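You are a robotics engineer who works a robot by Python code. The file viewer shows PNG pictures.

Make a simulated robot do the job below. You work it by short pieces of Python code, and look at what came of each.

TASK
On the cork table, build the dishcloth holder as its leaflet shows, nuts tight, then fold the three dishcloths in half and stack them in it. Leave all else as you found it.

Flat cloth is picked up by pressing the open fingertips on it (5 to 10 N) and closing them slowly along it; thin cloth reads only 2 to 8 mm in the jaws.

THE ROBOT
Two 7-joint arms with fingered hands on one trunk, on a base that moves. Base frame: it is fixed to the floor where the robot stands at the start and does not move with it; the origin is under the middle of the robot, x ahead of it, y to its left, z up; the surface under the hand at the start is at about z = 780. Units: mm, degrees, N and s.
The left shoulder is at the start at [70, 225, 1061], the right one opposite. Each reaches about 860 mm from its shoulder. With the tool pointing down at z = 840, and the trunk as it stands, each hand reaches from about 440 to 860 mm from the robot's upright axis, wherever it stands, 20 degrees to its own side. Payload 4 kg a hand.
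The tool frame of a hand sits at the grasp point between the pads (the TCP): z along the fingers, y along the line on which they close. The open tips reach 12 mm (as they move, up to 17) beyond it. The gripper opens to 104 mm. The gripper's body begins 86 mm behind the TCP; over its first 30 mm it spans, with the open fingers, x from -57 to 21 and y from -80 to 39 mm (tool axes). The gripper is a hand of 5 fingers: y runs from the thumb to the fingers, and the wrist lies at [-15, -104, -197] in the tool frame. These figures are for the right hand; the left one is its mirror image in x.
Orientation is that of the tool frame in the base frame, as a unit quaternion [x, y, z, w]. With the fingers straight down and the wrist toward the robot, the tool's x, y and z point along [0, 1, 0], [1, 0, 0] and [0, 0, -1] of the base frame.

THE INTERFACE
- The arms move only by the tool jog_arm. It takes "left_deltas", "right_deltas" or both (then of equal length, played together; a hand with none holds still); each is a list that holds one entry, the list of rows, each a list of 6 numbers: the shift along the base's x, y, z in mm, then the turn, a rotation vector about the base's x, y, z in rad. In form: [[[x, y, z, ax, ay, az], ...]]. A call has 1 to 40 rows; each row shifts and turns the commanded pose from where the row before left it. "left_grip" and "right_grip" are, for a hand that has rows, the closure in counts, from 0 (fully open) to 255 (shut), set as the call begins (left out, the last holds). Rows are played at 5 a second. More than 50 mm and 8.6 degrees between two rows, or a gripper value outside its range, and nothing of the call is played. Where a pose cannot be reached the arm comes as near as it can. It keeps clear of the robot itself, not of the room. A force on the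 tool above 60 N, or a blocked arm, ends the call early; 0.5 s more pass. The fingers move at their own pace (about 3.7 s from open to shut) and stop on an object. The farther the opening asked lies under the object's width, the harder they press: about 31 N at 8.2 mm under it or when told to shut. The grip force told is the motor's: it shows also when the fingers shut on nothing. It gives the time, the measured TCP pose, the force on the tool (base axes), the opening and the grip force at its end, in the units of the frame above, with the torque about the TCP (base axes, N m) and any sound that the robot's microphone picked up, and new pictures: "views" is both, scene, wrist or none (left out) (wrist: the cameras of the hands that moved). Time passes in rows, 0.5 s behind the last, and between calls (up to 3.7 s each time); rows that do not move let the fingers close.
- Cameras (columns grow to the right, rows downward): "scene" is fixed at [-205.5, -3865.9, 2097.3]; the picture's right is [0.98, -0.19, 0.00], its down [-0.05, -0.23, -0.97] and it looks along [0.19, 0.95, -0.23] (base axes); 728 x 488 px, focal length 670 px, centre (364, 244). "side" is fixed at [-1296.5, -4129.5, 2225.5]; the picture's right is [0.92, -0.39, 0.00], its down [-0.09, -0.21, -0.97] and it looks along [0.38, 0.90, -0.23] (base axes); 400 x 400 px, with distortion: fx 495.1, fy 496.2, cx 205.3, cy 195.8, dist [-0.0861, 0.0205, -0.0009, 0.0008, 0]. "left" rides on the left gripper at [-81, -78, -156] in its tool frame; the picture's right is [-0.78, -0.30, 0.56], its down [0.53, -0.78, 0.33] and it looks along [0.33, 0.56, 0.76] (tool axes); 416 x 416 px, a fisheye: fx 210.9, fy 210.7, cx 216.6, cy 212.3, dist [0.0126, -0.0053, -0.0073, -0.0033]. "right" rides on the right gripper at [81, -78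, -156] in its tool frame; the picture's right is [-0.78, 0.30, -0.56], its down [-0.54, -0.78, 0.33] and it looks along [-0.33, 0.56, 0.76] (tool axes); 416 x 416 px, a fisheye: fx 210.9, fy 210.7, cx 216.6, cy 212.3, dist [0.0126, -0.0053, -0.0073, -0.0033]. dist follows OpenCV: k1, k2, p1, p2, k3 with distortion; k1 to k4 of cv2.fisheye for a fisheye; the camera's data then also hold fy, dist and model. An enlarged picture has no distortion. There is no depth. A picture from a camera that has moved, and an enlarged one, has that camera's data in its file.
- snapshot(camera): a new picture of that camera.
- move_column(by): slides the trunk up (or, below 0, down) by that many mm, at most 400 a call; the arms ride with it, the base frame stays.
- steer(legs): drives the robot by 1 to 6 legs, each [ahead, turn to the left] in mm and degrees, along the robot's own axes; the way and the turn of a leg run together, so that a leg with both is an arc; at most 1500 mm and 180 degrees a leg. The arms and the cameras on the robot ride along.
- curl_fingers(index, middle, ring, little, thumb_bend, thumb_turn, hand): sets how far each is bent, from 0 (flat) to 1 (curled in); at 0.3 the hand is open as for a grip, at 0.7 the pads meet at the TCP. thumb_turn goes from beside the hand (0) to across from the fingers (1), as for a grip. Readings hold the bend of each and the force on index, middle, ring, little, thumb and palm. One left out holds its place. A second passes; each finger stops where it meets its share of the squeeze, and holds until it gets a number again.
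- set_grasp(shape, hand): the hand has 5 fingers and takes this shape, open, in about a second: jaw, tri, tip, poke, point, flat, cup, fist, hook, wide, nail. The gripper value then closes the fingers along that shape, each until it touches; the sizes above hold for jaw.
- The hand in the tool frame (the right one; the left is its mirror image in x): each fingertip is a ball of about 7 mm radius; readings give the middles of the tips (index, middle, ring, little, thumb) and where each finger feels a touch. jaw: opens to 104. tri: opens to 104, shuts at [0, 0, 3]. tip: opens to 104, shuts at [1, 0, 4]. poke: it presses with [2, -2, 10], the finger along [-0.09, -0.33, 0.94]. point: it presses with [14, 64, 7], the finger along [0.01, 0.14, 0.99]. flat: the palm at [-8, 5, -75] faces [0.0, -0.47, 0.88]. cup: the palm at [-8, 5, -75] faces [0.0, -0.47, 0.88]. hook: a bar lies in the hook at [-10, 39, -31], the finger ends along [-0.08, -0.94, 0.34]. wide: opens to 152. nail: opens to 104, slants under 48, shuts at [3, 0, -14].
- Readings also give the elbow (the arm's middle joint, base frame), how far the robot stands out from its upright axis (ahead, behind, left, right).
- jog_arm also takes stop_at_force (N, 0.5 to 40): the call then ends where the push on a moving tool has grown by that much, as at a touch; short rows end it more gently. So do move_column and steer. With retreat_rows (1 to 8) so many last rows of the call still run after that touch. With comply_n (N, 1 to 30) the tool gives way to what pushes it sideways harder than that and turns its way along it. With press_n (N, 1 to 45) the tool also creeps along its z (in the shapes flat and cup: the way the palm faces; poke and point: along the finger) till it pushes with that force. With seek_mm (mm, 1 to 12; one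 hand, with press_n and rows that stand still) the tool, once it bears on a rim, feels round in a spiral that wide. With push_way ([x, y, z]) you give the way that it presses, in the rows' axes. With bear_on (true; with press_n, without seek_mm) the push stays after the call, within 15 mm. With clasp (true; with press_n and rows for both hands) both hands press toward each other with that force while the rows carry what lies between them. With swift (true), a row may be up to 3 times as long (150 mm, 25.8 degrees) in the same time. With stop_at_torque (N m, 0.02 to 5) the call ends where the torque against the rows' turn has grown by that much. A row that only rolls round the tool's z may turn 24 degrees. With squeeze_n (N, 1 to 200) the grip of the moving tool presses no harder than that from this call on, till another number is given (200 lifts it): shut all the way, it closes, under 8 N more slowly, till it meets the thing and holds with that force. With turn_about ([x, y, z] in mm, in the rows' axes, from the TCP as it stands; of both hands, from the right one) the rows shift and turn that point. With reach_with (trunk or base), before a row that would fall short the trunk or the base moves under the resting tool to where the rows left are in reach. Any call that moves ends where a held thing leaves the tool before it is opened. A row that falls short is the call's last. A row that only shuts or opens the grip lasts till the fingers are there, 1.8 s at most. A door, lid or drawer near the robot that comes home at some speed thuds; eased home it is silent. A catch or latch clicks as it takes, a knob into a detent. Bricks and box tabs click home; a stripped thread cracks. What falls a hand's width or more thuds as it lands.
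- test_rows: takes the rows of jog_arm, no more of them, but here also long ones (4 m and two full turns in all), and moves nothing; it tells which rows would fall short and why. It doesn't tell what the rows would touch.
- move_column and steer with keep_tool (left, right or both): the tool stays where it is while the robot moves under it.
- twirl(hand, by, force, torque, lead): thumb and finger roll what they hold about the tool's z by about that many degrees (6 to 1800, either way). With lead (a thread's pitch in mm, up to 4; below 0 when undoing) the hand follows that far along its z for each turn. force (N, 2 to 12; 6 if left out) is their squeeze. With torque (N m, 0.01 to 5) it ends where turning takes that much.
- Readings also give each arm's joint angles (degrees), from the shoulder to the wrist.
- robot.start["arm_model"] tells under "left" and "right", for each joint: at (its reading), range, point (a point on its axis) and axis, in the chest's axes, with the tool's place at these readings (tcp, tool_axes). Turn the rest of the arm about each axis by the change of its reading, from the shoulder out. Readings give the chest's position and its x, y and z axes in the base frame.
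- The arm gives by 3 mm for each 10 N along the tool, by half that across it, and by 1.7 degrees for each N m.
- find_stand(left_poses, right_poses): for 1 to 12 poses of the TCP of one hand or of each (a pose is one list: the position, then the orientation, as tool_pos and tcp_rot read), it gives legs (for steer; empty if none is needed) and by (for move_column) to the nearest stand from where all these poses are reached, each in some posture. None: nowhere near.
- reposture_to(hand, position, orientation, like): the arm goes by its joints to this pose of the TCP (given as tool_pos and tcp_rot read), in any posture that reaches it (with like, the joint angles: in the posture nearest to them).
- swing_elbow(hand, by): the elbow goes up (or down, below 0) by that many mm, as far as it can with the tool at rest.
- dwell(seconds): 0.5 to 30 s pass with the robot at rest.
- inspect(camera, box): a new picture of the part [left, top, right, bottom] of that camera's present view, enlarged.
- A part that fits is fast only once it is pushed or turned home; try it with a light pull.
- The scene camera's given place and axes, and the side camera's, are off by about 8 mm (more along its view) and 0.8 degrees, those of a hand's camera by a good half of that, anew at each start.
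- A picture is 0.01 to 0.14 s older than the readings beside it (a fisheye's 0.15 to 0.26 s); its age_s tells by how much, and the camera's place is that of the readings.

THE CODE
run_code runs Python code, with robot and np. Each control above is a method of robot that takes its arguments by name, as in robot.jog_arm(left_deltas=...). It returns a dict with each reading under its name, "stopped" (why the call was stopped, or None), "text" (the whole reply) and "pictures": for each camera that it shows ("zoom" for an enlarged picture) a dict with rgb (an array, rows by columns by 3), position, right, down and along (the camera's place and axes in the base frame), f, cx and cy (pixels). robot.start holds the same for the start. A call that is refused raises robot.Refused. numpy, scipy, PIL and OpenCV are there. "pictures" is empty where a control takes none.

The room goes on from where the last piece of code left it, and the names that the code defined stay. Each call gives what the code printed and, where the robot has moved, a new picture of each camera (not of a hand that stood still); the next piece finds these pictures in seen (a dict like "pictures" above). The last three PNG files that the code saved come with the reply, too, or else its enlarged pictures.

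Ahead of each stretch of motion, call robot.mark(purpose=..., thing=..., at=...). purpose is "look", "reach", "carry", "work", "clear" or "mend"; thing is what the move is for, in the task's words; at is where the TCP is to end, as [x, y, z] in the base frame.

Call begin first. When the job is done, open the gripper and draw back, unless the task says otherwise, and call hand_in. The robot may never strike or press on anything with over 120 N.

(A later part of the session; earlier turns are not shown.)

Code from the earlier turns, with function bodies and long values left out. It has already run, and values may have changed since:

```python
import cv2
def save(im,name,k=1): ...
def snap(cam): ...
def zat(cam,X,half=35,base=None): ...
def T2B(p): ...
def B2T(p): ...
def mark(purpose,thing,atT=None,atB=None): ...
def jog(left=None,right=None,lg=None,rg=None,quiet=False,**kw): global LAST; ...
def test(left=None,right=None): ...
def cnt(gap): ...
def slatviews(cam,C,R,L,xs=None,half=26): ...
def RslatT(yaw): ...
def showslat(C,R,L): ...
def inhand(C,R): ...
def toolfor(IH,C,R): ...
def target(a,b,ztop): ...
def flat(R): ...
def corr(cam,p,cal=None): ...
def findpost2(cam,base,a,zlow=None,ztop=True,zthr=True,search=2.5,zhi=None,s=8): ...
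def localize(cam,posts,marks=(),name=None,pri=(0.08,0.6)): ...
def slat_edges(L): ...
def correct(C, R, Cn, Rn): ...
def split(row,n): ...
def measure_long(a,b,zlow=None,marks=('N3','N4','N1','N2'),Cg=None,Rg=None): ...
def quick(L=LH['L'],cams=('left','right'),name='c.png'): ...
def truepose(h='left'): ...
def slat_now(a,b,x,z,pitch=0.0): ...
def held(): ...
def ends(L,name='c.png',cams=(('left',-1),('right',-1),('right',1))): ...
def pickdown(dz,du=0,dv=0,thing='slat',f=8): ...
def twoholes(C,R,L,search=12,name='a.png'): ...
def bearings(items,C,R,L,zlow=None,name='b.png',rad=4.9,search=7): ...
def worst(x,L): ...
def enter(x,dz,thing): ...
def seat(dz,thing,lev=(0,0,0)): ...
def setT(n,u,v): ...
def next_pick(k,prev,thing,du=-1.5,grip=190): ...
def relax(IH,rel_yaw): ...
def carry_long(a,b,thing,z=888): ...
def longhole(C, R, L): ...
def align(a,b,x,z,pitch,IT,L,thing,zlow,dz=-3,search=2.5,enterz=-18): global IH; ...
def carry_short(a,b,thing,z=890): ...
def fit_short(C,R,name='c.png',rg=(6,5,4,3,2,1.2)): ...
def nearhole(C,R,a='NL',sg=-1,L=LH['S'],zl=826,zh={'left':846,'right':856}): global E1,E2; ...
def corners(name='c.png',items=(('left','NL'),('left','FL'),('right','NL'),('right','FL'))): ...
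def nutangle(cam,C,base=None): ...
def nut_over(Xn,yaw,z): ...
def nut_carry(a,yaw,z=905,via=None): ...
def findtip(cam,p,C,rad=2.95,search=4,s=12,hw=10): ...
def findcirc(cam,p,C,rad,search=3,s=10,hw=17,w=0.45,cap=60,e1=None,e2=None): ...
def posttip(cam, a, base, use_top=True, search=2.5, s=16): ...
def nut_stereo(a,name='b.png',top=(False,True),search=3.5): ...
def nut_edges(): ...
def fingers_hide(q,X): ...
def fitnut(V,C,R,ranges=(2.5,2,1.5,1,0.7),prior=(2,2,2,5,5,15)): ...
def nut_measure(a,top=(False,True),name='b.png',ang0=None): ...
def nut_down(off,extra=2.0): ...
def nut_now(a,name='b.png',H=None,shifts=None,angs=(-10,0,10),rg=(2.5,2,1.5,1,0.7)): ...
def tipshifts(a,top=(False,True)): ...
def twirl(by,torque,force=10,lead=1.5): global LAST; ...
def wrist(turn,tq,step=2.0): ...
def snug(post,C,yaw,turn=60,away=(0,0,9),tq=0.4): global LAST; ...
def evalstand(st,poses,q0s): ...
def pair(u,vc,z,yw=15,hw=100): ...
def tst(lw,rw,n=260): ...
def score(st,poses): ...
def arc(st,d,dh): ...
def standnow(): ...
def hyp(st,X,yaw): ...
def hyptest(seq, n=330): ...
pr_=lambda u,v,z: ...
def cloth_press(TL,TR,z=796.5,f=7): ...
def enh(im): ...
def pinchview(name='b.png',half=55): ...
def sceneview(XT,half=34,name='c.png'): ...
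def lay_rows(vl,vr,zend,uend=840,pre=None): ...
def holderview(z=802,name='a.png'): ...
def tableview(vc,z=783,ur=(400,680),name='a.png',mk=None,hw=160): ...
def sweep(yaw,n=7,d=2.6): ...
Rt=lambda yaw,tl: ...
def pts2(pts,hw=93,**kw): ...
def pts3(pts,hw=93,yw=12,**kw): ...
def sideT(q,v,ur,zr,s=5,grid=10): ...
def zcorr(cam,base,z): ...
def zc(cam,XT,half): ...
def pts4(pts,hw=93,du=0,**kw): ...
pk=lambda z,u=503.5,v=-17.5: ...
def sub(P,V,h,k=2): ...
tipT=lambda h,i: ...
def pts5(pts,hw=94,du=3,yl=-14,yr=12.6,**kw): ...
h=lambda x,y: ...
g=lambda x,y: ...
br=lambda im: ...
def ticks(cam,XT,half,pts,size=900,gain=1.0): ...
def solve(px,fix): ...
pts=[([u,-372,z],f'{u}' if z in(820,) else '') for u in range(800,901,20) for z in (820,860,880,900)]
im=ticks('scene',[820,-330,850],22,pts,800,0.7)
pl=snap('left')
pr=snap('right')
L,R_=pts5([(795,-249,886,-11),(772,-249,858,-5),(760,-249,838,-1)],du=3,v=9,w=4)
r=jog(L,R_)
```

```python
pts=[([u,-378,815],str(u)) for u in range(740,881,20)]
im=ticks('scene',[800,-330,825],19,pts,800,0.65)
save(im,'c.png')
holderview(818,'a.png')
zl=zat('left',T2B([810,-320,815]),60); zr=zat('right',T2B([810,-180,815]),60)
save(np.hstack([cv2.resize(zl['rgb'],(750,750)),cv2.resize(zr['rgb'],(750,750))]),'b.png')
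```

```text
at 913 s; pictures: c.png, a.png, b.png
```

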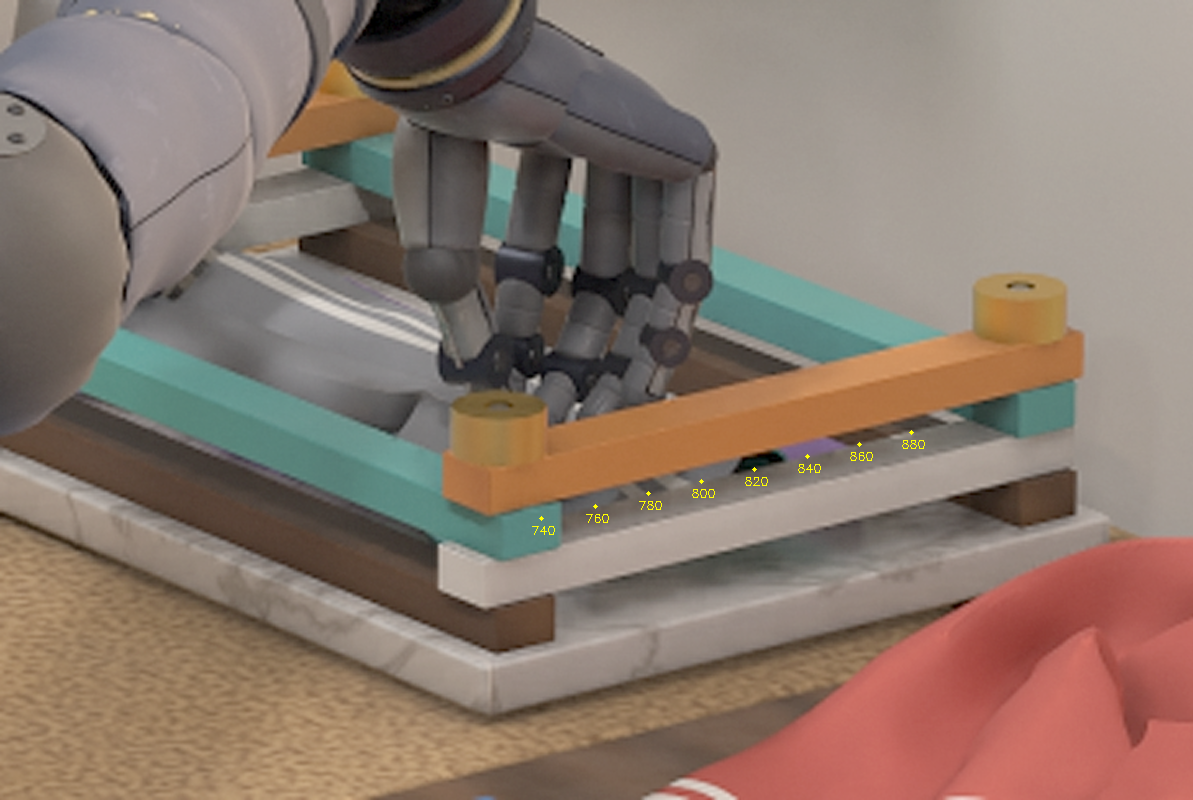

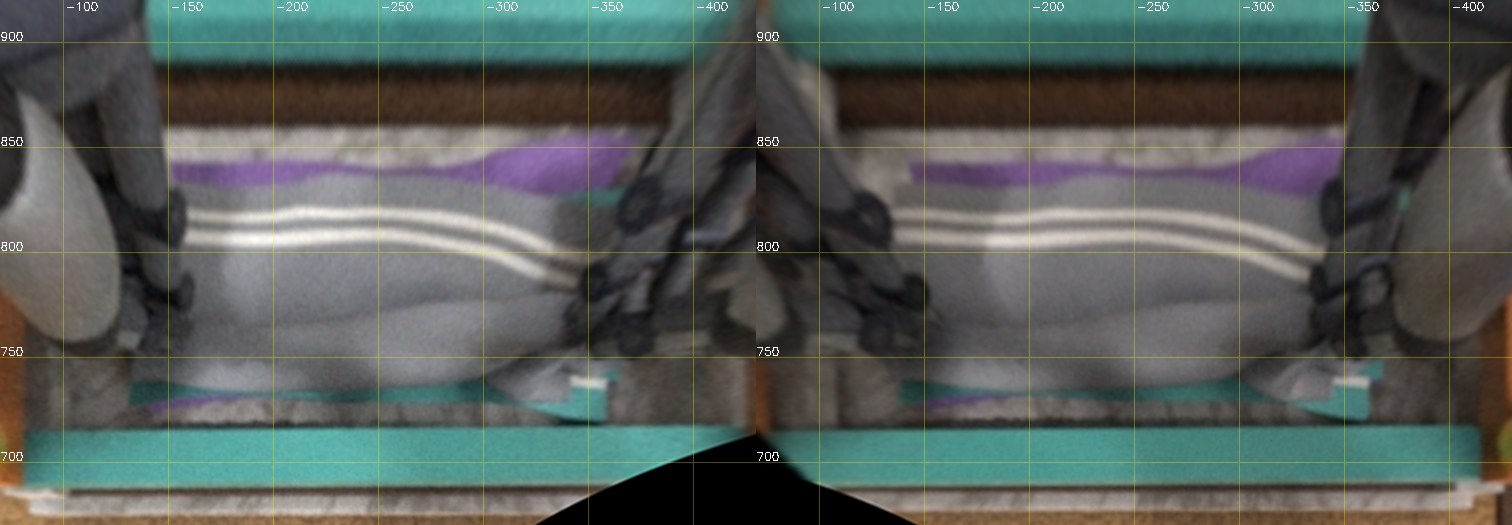

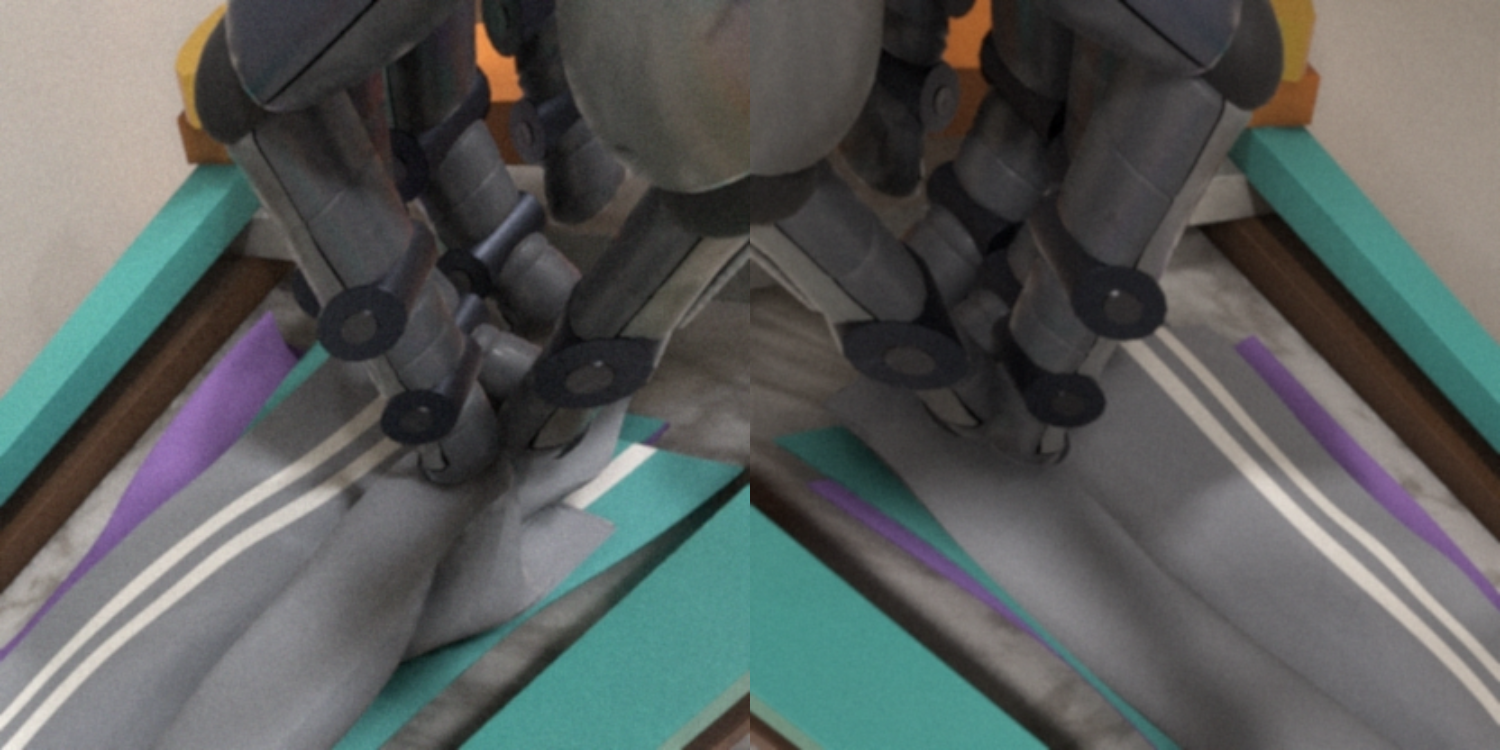

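```python
L,R_=pts5([(790,-249,870,-7),(835,-249,888,-15),(885,-249,890,-26),(915,-249,893,-34),(928,-249,920,-42),(926,-249,975,-44),(900,-249,982,-40),(880,-249,965,-36)],du=3,v=12,w=4)
print(len(L))
mark('mend','grey dishcloth',[880,-155,965])
r=jog(L,R_)
print(r['stopped'])
```

```text
28
t 919.3 stopped None []
left T [ 880.2 -155.2  965.1] yaw -17.09 zax [ 0.589 -0.006 -0.808] F [-0.9 -0.1  1.5] gap 0.0 gf 23.7 ff [0.0, 0.1, 0.1, 0.0, 0.1, 0.0]
   tips [[-5.8, -1.4, 2.8], [13.1, -0.7, 4.0], [27.4, 0.0, 0.6], [42.4, 0.9, -12.5], [1.1, -7.3, -0.1]] q [94.0, 3.0, -94.0, 68.0, 24.0, -56.0, 73.0] elb [ 534.  158. 1079.] chestz 1059.6
right T [ 883.  -343.5  964.4] yaw 15.28 zax [ 0.585 -0.001 -0.811] F [ 1.2 -0.6  0.3] gap 0.0 gf 24.1 ff [0.1, 0.0, 0.0, 0.0, 0.0, 0.0]
   tips [[5.2, -2.7, 2.8], [-10.1, -3.5, 2.1], [-28.4, -0.1, 0.9], [-43.0, 1.6, -11.9], [0.0, -14.3, 1.4]] q [71.0, 49.0, -61.0, 88.0, -142.0, 41.0, -147.0] elb [ 425. -531.  996.] chestz 1059.6
None
at 919 s; pictures: scene, right, left, side
```

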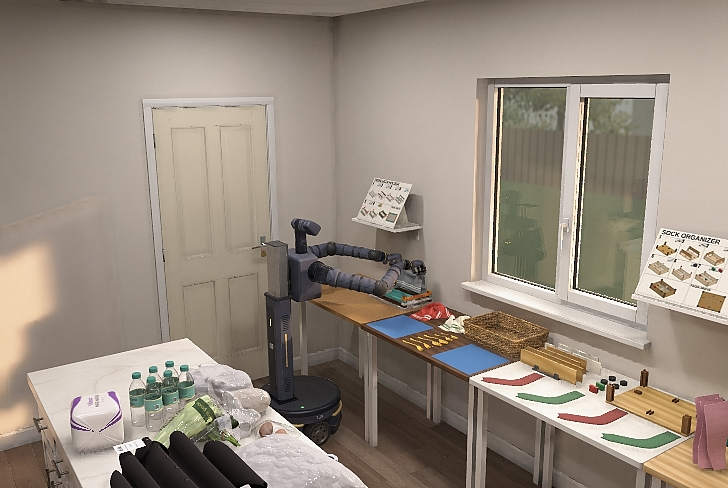

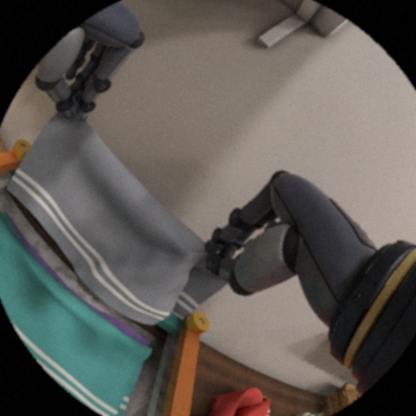

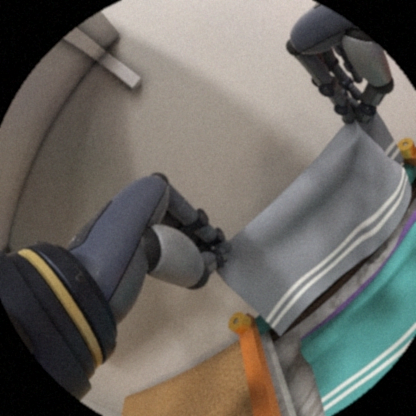

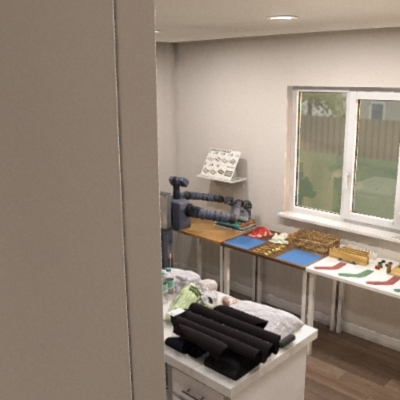

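```python
pts=[([u,-372,z],f'{u}' if z in(820,) else '') for u in range(800,901,20) for z in (820,860,880,900)]
im=ticks('scene',[830,-330,860],22,pts,800,0.7)
save(im,'c.png')
holderview(812,'a.png')
```

```text
at 920 s; pictures: c.png, a.png
```

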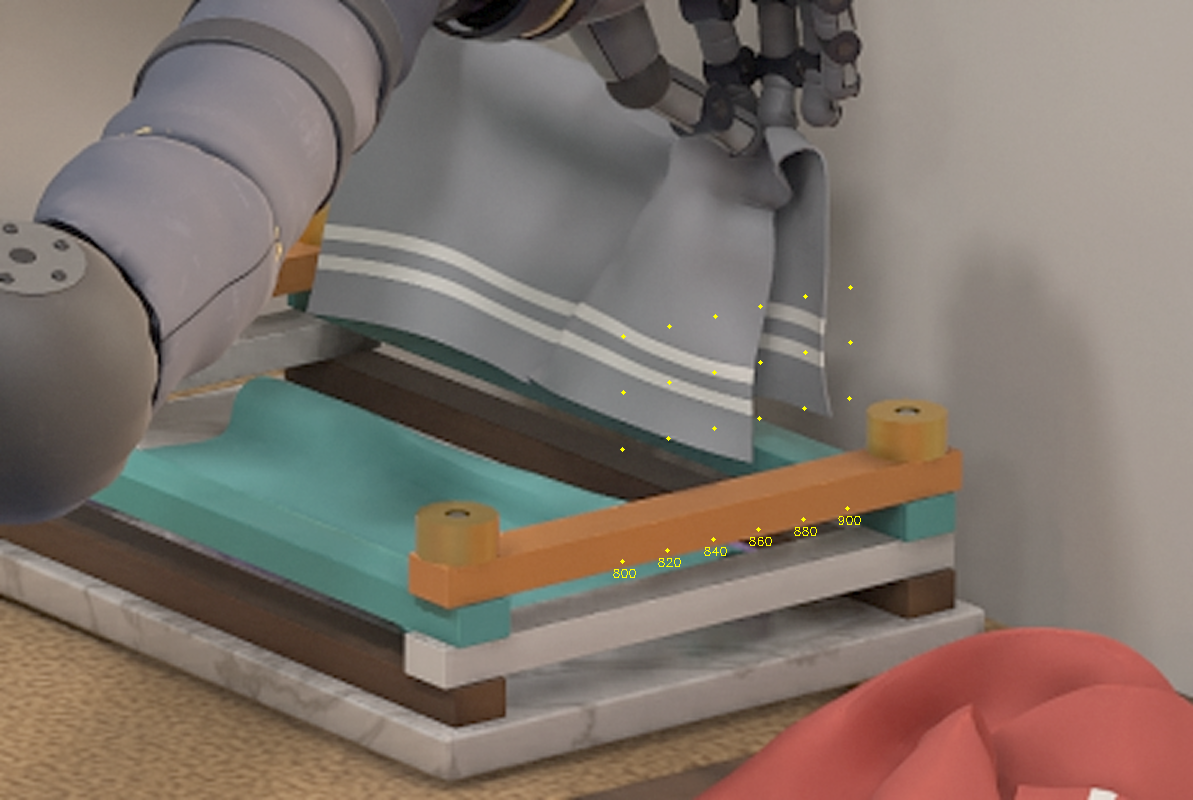

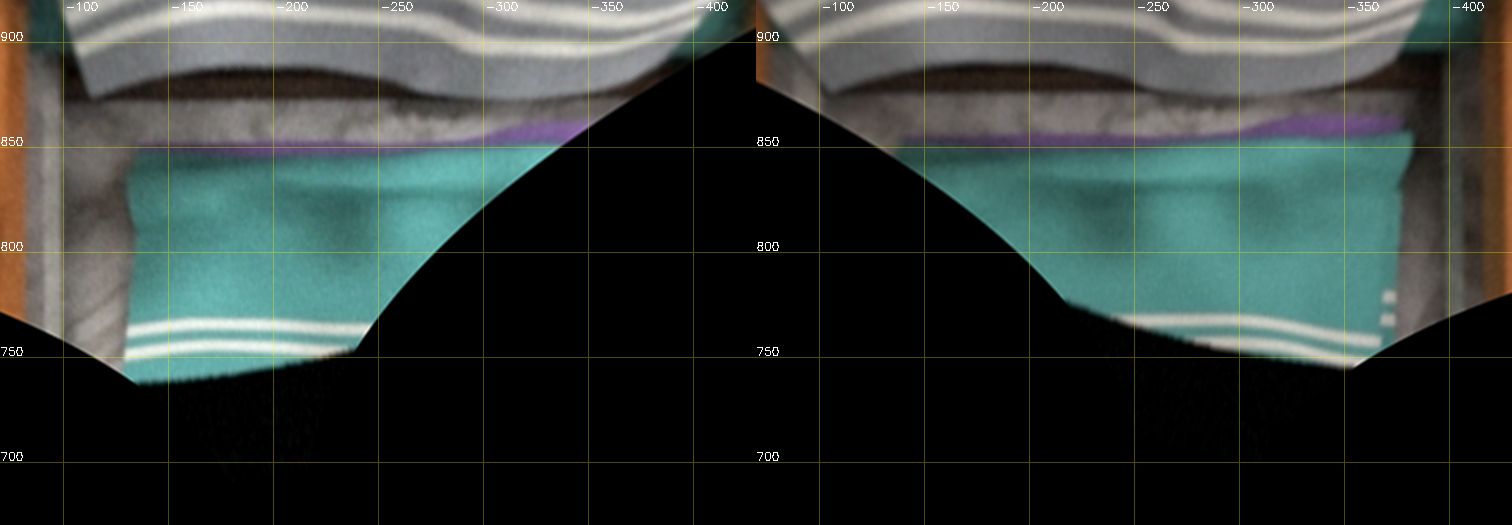

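```python
L,R_=pts5([(878,-249,937,-34),(842,-249,930,-27),(825,-249,911,-20),(813,-249,886,-13),(796,-249,858,-7),(783,-249,839,-2)],du=3,v=8,w=4)
print(len(L))
mark('carry','grey dishcloth',[783,-155,839])
r=jog(L,R_)
print(r['stopped'])
```

```text
24
t 925.1 stopped None []
left T [ 783.1 -155.2  838.8] yaw -14.09 zax [ 0.038  0.001 -0.999] F [-0.7  0.9 -0.5] gap 0.0 gf 23.7 ff [0.1, 0.0, 0.0, 0.1, 0.0, 0.1]
   tips [[-5.8, -1.4, 2.8], [13.1, -0.7, 4.0], [27.4, 0.0, 0.6], [42.4, 0.9, -12.5], [1.1, -7.3, -0.1]] q [88.0, 4.0, -92.0, 70.0, 55.0, -66.0, 60.0] elb [ 535.  160. 1046.] chestz 1057.1
right T [ 785.5 -342.2  839.5] yaw 12.85 zax [ 0.037  0.002 -0.999] F [0.2 0.4 0.1] gap 0.0 gf 23.9 ff [0.1, 0.0, 0.0, 0.1, 0.0, 0.0]
   tips [[6.2, -1.6, 1.7], [-9.8, -4.3, 2.5], [-28.4, -0.1, 0.9], [-43.0, 1.6, -11.9], [0.0, -14.3, 1.4]] q [71.0, 52.0, -67.0, 90.0, -118.0, 62.0, -155.0] elb [ 416. -540.  994.] chestz 1057.1
None
at 925 s; pictures: scene, right, left, side
```

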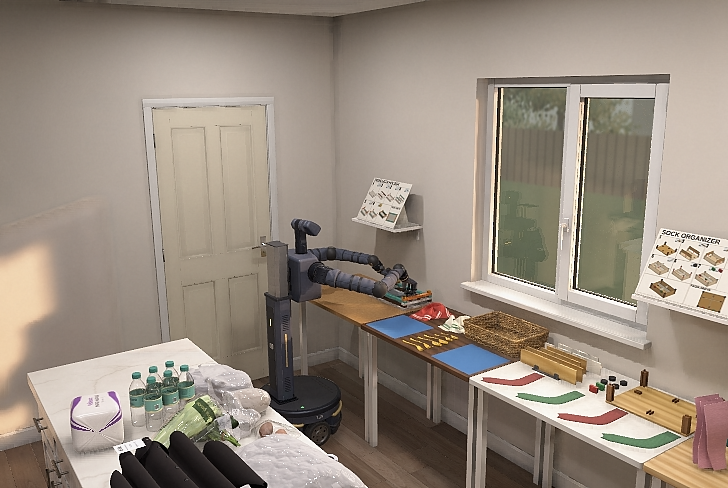

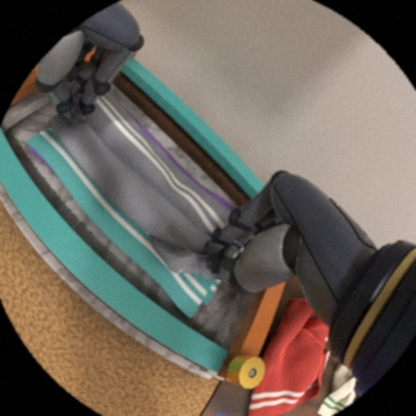

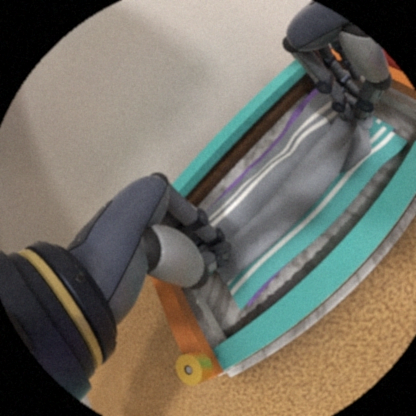

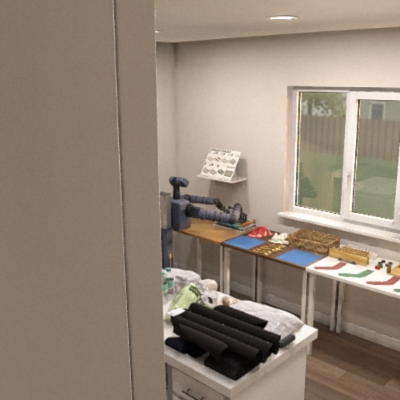

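```python
pts=[([u,-378,815],str(u)) for u in range(740,881,20)]
im=ticks('scene',[800,-330,825],19,pts,800,0.65)
save(im,'c.png')
holderview(818,'a.png')
zl=zat('left',T2B([820,-320,815]),60); zr=zat('right',T2B([820,-180,815]),60)
save(np.hstack([cv2.resize(zl['rgb'],(750,750)),cv2.resize(zr['rgb'],(750,750))]),'b.png')
```

```text
at 925 s; pictures: c.png, a.png, b.png
```

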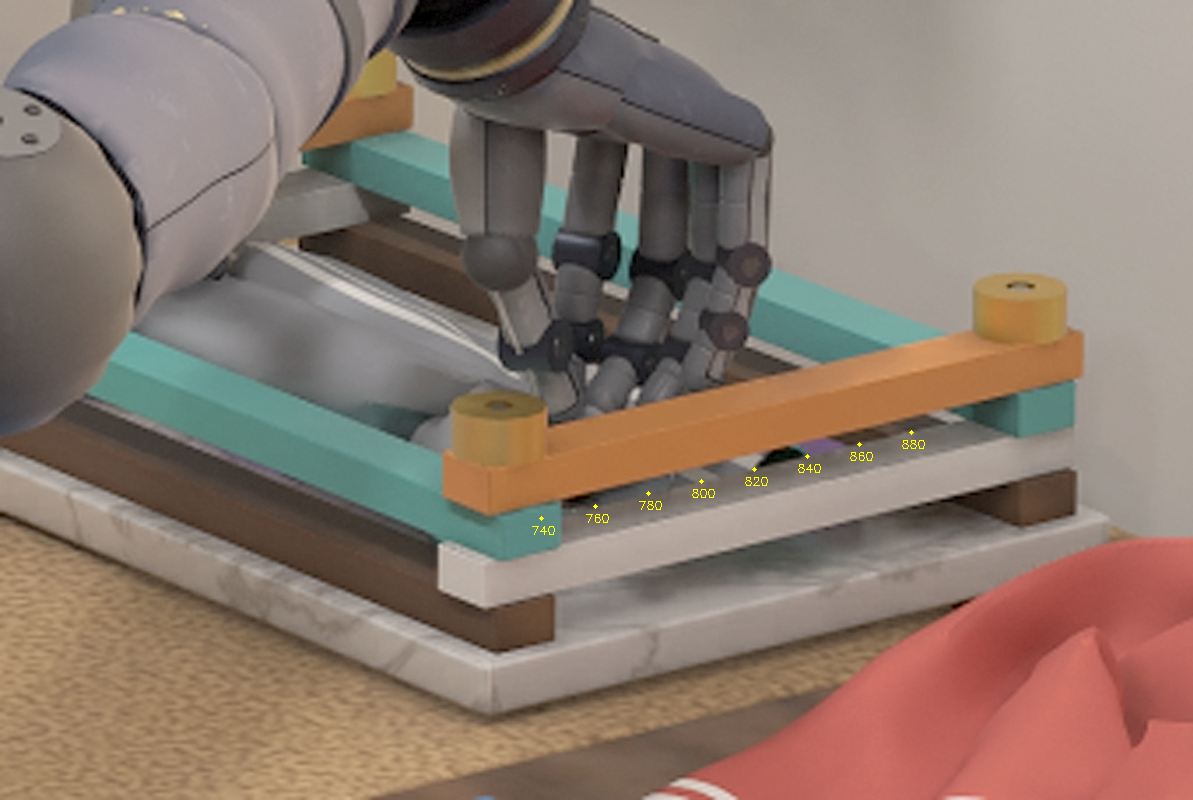

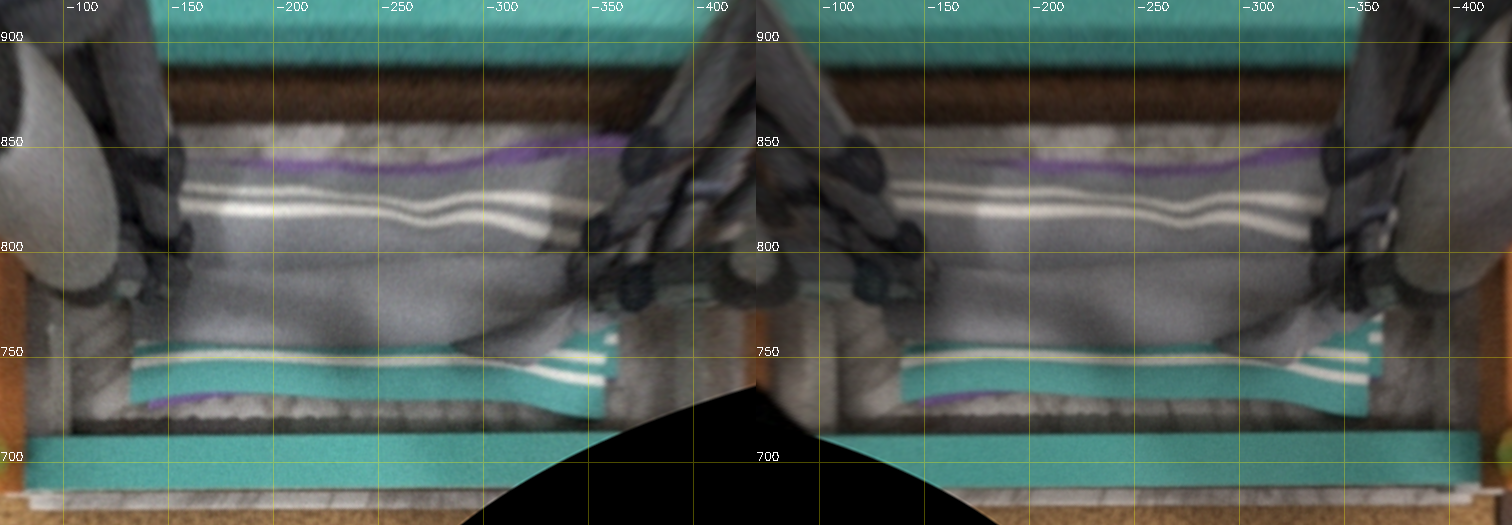

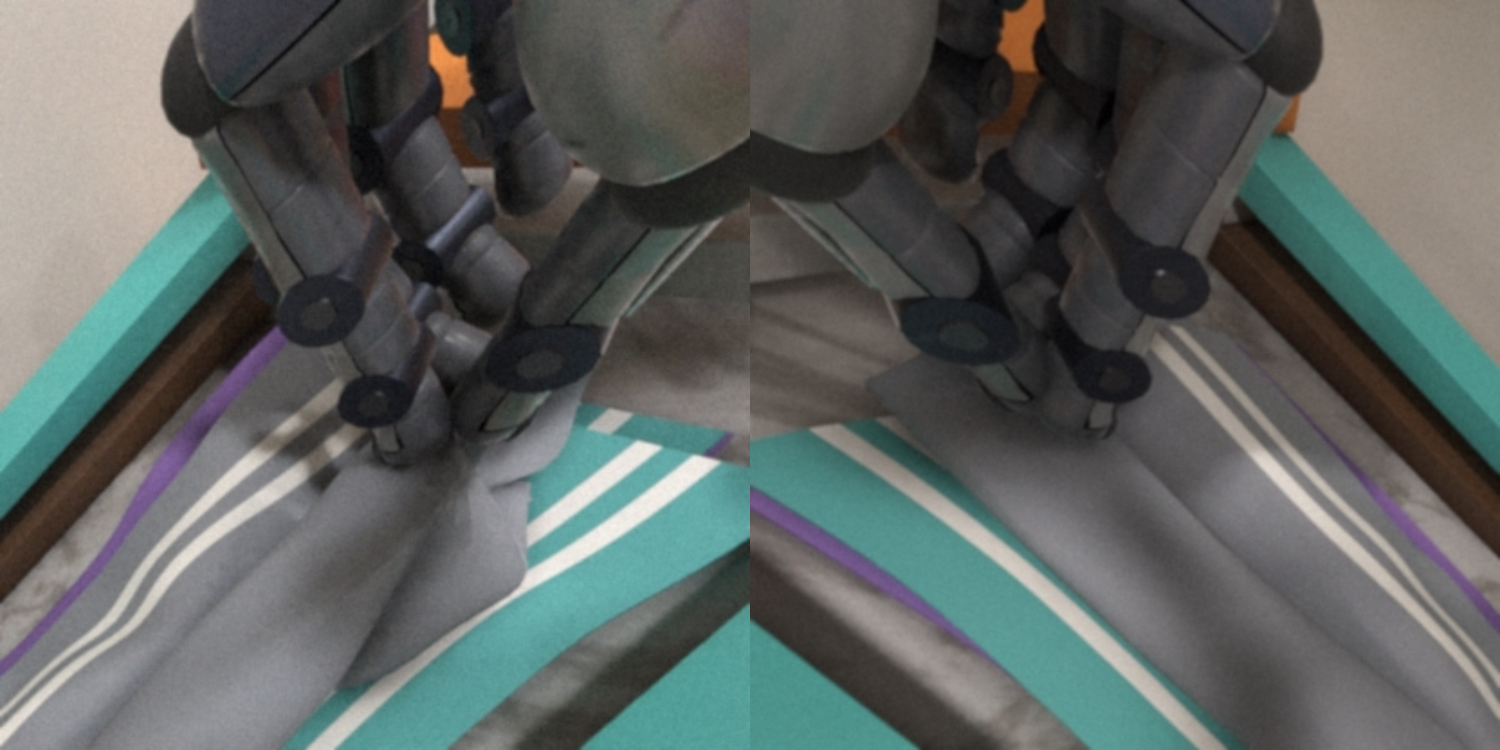

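```python
L,R_=pts5([(772,-249,833,-2)],du=3,v=5,w=4)
mark('carry','grey dishcloth',[772,-155,833])
r=jog(L,R_)
if r['stopped'] is None:
    mark('clear','grey dishcloth',[762,-155,880])
    L,R_=pts5([(765,-249,834,-2),(762,-249,846,-2)],du=3,v=2.6,w=4)
    print(len(L))
    r=jog(L,R_,lg=cnt(28),rg=cnt(28))
    if r['stopped'] is None:
        L,R_=pts5([(762,-249,885,-2)],du=3,v=10,w=4)
        r=jog(L,R_)
```

```text
t 926.5 stopped None []
left T [ 771.9 -155.   833.6] yaw -14.09 zax [ 0.03   0.006 -1.   ] F [ 0.4 -0.3 -0.7] gap 0.0 gf 24.2 ff [0.1, 0.1, 0.1, 0.1, 0.0, 0.1]
   tips [[-5.8, -1.4, 2.8], [13.1, -0.7, 4.0], [27.4, 0.0, 0.6], [42.4, 0.9, -12.5], [1.1, -7.3, -0.1]] q [88.0, 4.0, -92.0, 73.0, 55.0, -67.0, 62.0] elb [ 535.  164. 1044.] chestz 1057.1
right T [ 775.4 -343.5  832.5] yaw 12.85 zax [ 0.037  0.002 -0.999] F [0.7 0.4 0.8] gap 0.0 gf 23.9 ff [0.1, 0.1, 0.2, 0.0, 0.0, 0.0]
   tips [[6.2, -1.6, 1.7], [-9.8, -4.3, 2.5], [-28.4, -0.1, 0.9], [-43.0, 1.6, -11.9], [0.0, -14.3, 1.4]] q [70.0, 53.0, -67.0, 92.0, -118.0, 61.0, -154.0] elb [ 408. -546.  992.] chestz 1057.1
10
t 928.9 stopped None []
left T [ 762.5 -154.3  845.5] yaw -14.08 zax [ 0.033 -0.004 -0.999] F [-0.9  0.4 -0.6] gap 29.1 gf 0.2 ff [0.0, 0.0, 0.0, 0.1, 0.0, 0.1]
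   tips [[-6.3, 20.7, 3.4], [10.3, 20.6, 3.5], [26.5, 21.3, 0.3], [43.3, 23.8, -12.7], [-0.3, -21.9, 3.7]] q [88.0, 6.0, -92.0, 76.0, 54.0, -68.0, 64.0] elb [ 535.  172. 1052.] chestz 1063.2
right T [ 764.9 -343.6  846.3] yaw 12.34 zax [ 0.031 -0.006 -1.   ] F [ 1.4 -0.   1. ] gap 29.4 gf 0.0 ff [0.0, 0.1, 0.0, 0.0, 0.0, 0.0]
   tips [[6.0, 20.8, 4.1], [-11.2, 21.9, 4.2], [-26.8, 22.1, 0.4], [-43.1, 23.5, -10.6], [-0.1, -22.4, 2.5]] q [70.0, 54.0, -67.0, 95.0, -119.0, 63.0, -152.0] elb [ 403. -550. 1001.] chestz 1063.2
t 930.6 stopped None []
left T [ 761.7 -155.7  885.5] yaw -14.09 zax [ 0.037  0.003 -0.999] F [ 0.4  0.5 -0.4] gap 29.1 gf 0.0 ff [0.0, 0.0, 0.0, 0.0, 0.1, 0.1]
   tips [[-6.3, 20.7, 3.4], [10.3, 20.6, 3.5], [26.5, 21.3, 0.3], [43.3, 23.8, -12.7], [-0.3, -21.9, 3.7]] q [91.0, 6.0, -89.0, 76.0, 57.0, -71.0, 62.0] elb [ 535.  170. 1072.] chestz 1063.2
right T [ 765.5 -342.8  884.7] yaw 12.34 zax [ 0.037  0.002 -0.999] F [-0.1  0.5  0.4] gap 29.4 gf 0.0 ff [0.0, 0.1, 0.1, 0.1, 0.1, 0.1]
   tips [[6.0, 20.8, 4.1], [-11.2, 21.9, 4.2], [-26.8, 22.1, 0.4], [-43.1, 23.5, -10.6], [-0.1, -22.4, 2.5]] q [74.0, 54.0, -65.0, 95.0, -116.0, 67.0, -153.0] elb [ 408. -550. 1014.] chestz 1063.2
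at 931 s; pictures: scene, right, left, side
```

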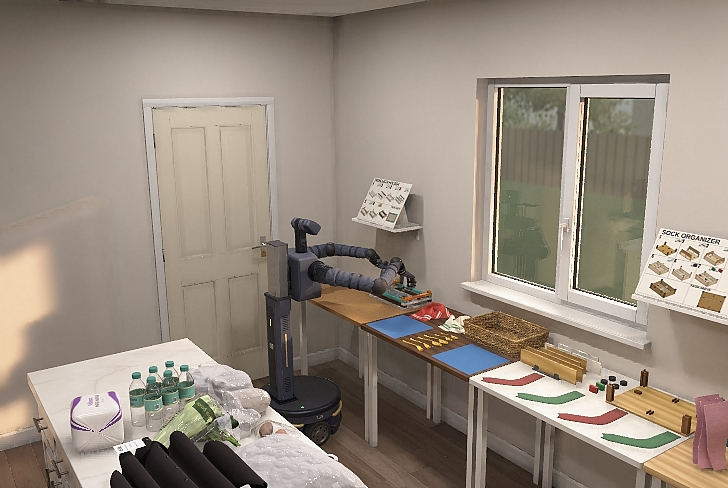

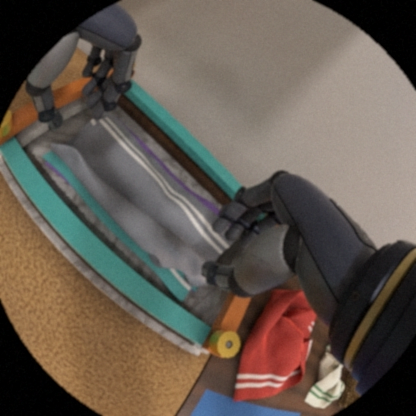

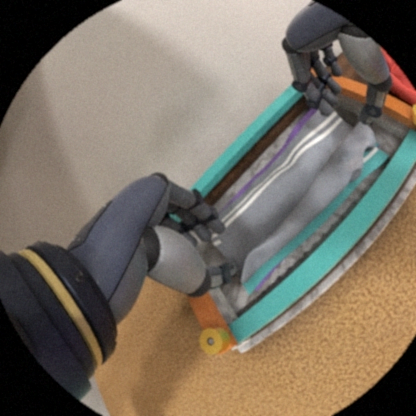

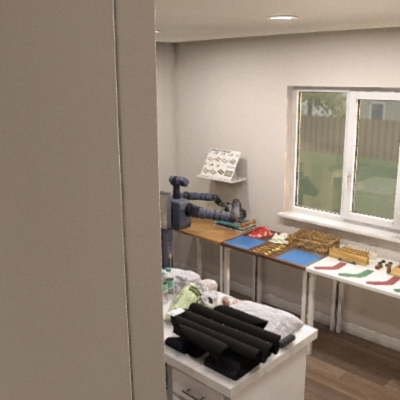

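```python
pts=[([u,-378,815],str(u)) for u in range(740,881,20)]
im=ticks('scene',[800,-300,825],21,pts,800,0.65)
save(im,'c.png')
holderview(818,'a.png')
zl=zat('left',T2B([795,-310,815]),60); zr=zat('right',T2B([795,-190,815]),60)
save(np.hstack([cv2.resize(zl['rgb'],(750,750)),cv2.resize(zr['rgb'],(750,750))]),'b.png')
```

```text
at 931 s; pictures: c.png, a.png, b.png
```

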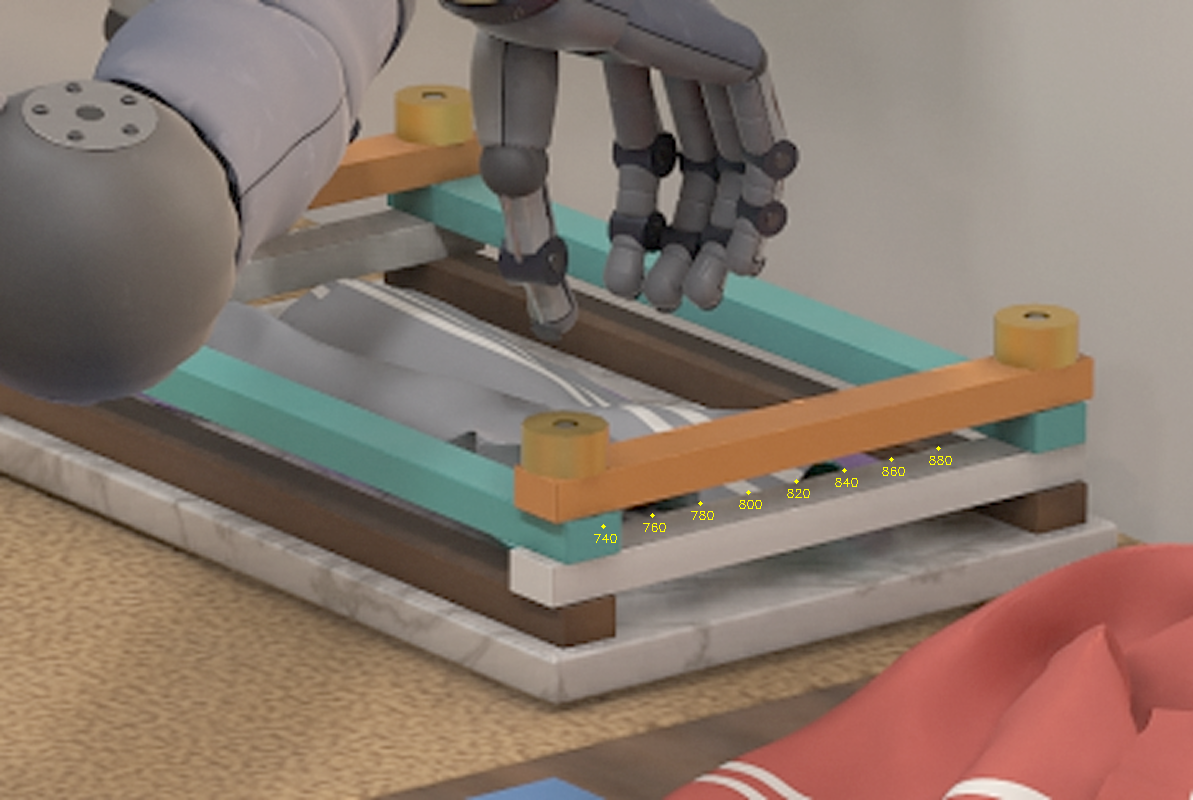

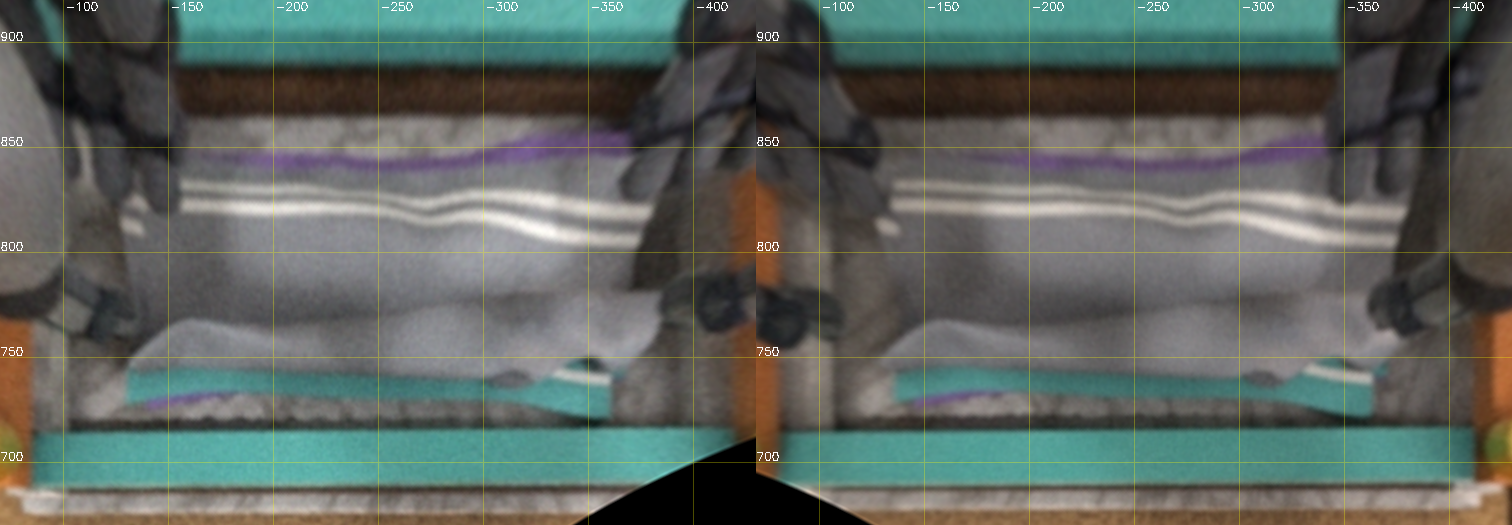

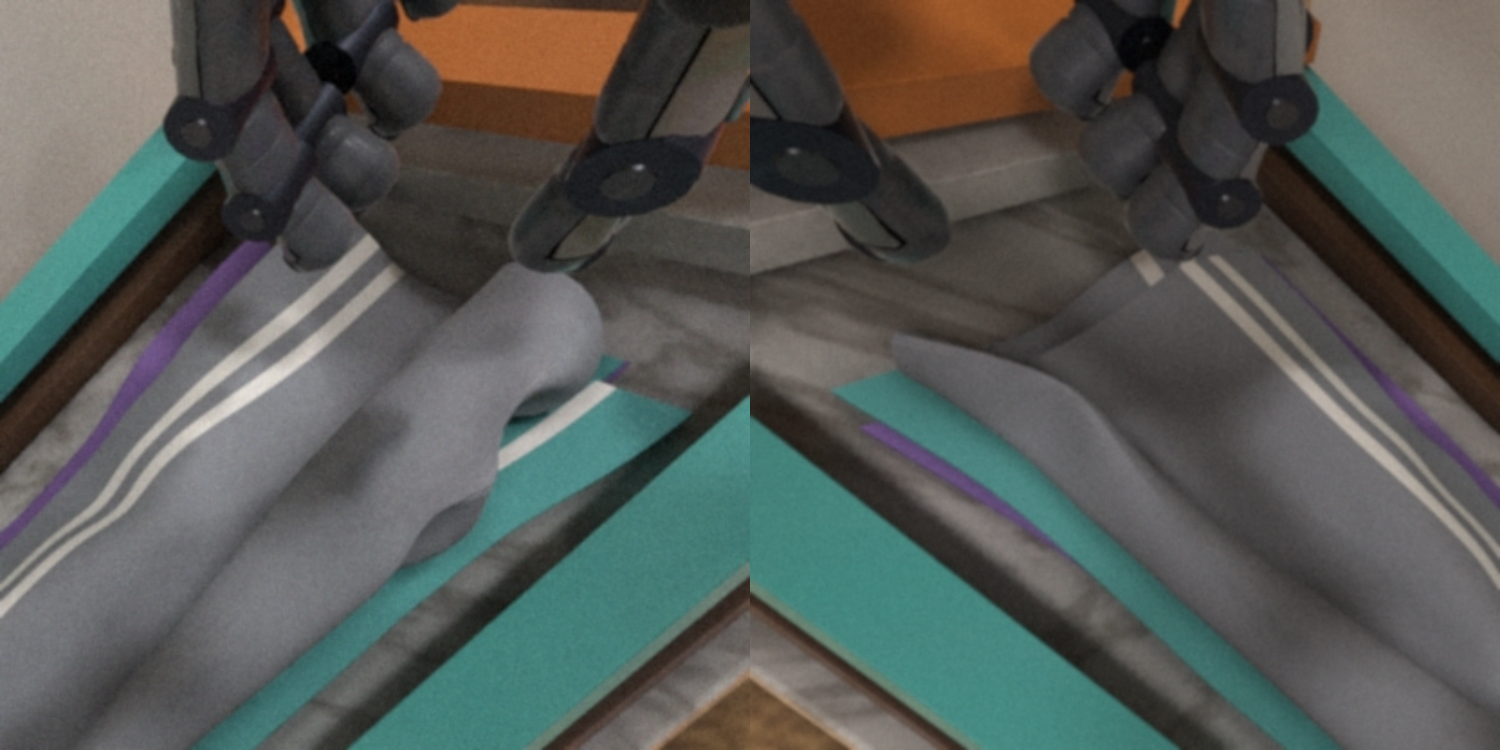

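```python
z=zc('scene',[800,-300,825],21); s=800/z['rgb'].shape[0]
print('left edge',[solve(p,(1,-127)) for p in [(230,303),(283,318),(320,292),(345,280),(375,278)]])
print('bulb top',[solve(p,(0,762)) for p in [(230,303),(300,335),(350,360),(440,380),(530,398)]])
print('crest',[solve(p,(0,826)) for p in [(345,283),(450,325),(540,368),(590,403),(650,408)]])
im=ticks('scene',[780,-250,825],14,[],800,0.7); save(im,'c.png')
pd=snap('side'); z2=zat('side',T2B([780,-250,825]),14,pd); save(cv2.resize(z2['rgb'],(800,800)),'b.png')
```

```text
left edge [array([ 775., -127.,  822.]), array([ 797.5, -127. ,  812.5]), array([ 813.3, -127. ,  819. ]), array([ 824. , -127. ,  821.3]), array([ 836.9, -127. ,  819.7])]
bulb top [array([ 762. , -144.6,  828.7]), array([ 762. , -184.3,  827.3]), array([ 762. , -212.2,  825.5]), array([ 762. , -261.8,  831. ]), array([ 762. , -310.4,  837.2])]
crest [array([ 826. , -124.4,  819.3]), array([ 826. , -183.6,  819. ]), array([ 826. , -233.4,  816.3]), array([ 826. , -260.7,  810.9]), array([ 826. , -293. ,  817.4])]
at 931 s; pictures: c.png, b.png
```

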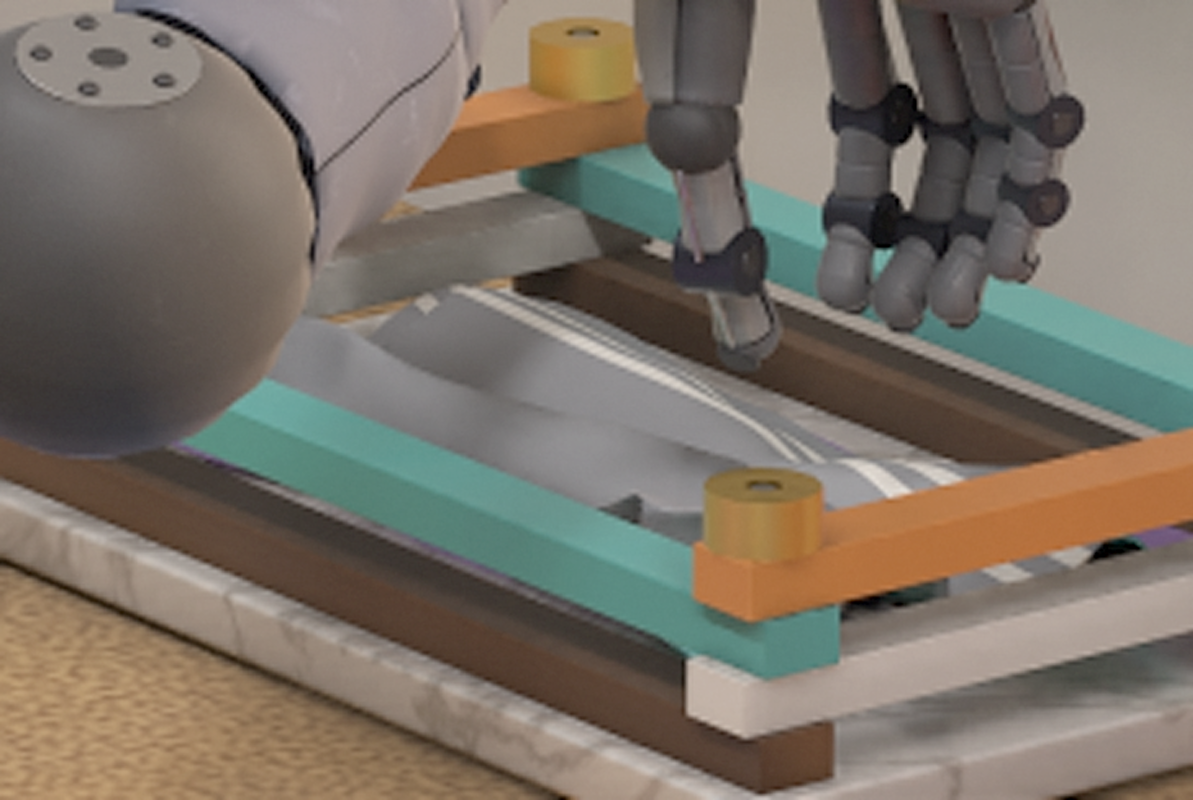

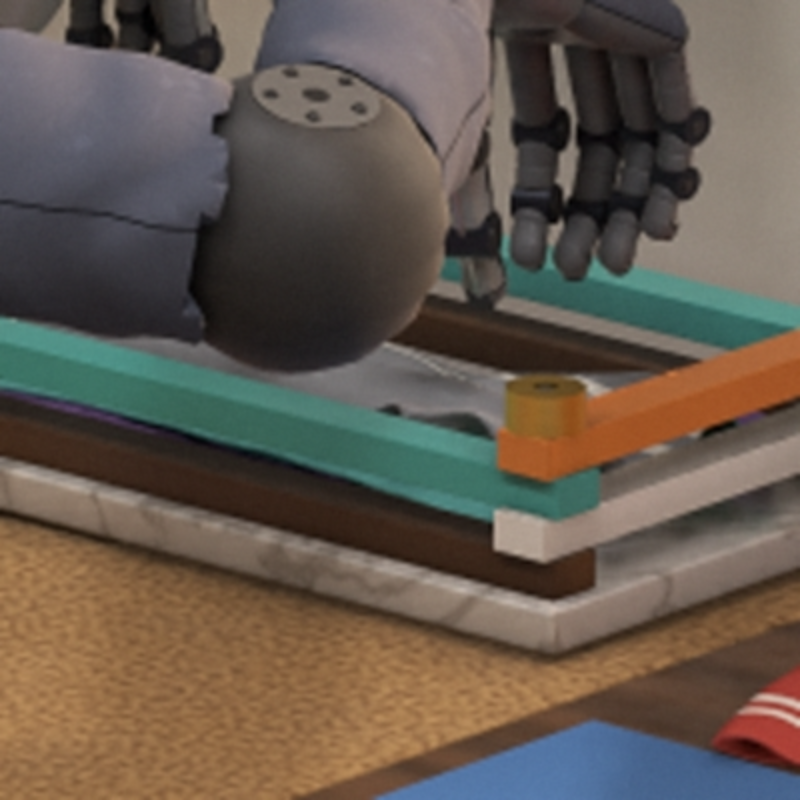

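```python
zl=zat('left',T2B([760,-335,820]),28); zr=zat('right',T2B([760,-335,820]),42)
g=lambda im: np.clip(255*(im/255.)**0.75*1.15,0,255).astype(np.uint8)
save(np.hstack([cv2.resize(g(zl['rgb']),(750,750)),cv2.resize(g(zr['rgb']),(750,750))]),'b.png')
```

```text
at 931 s; pictures: b.png
```

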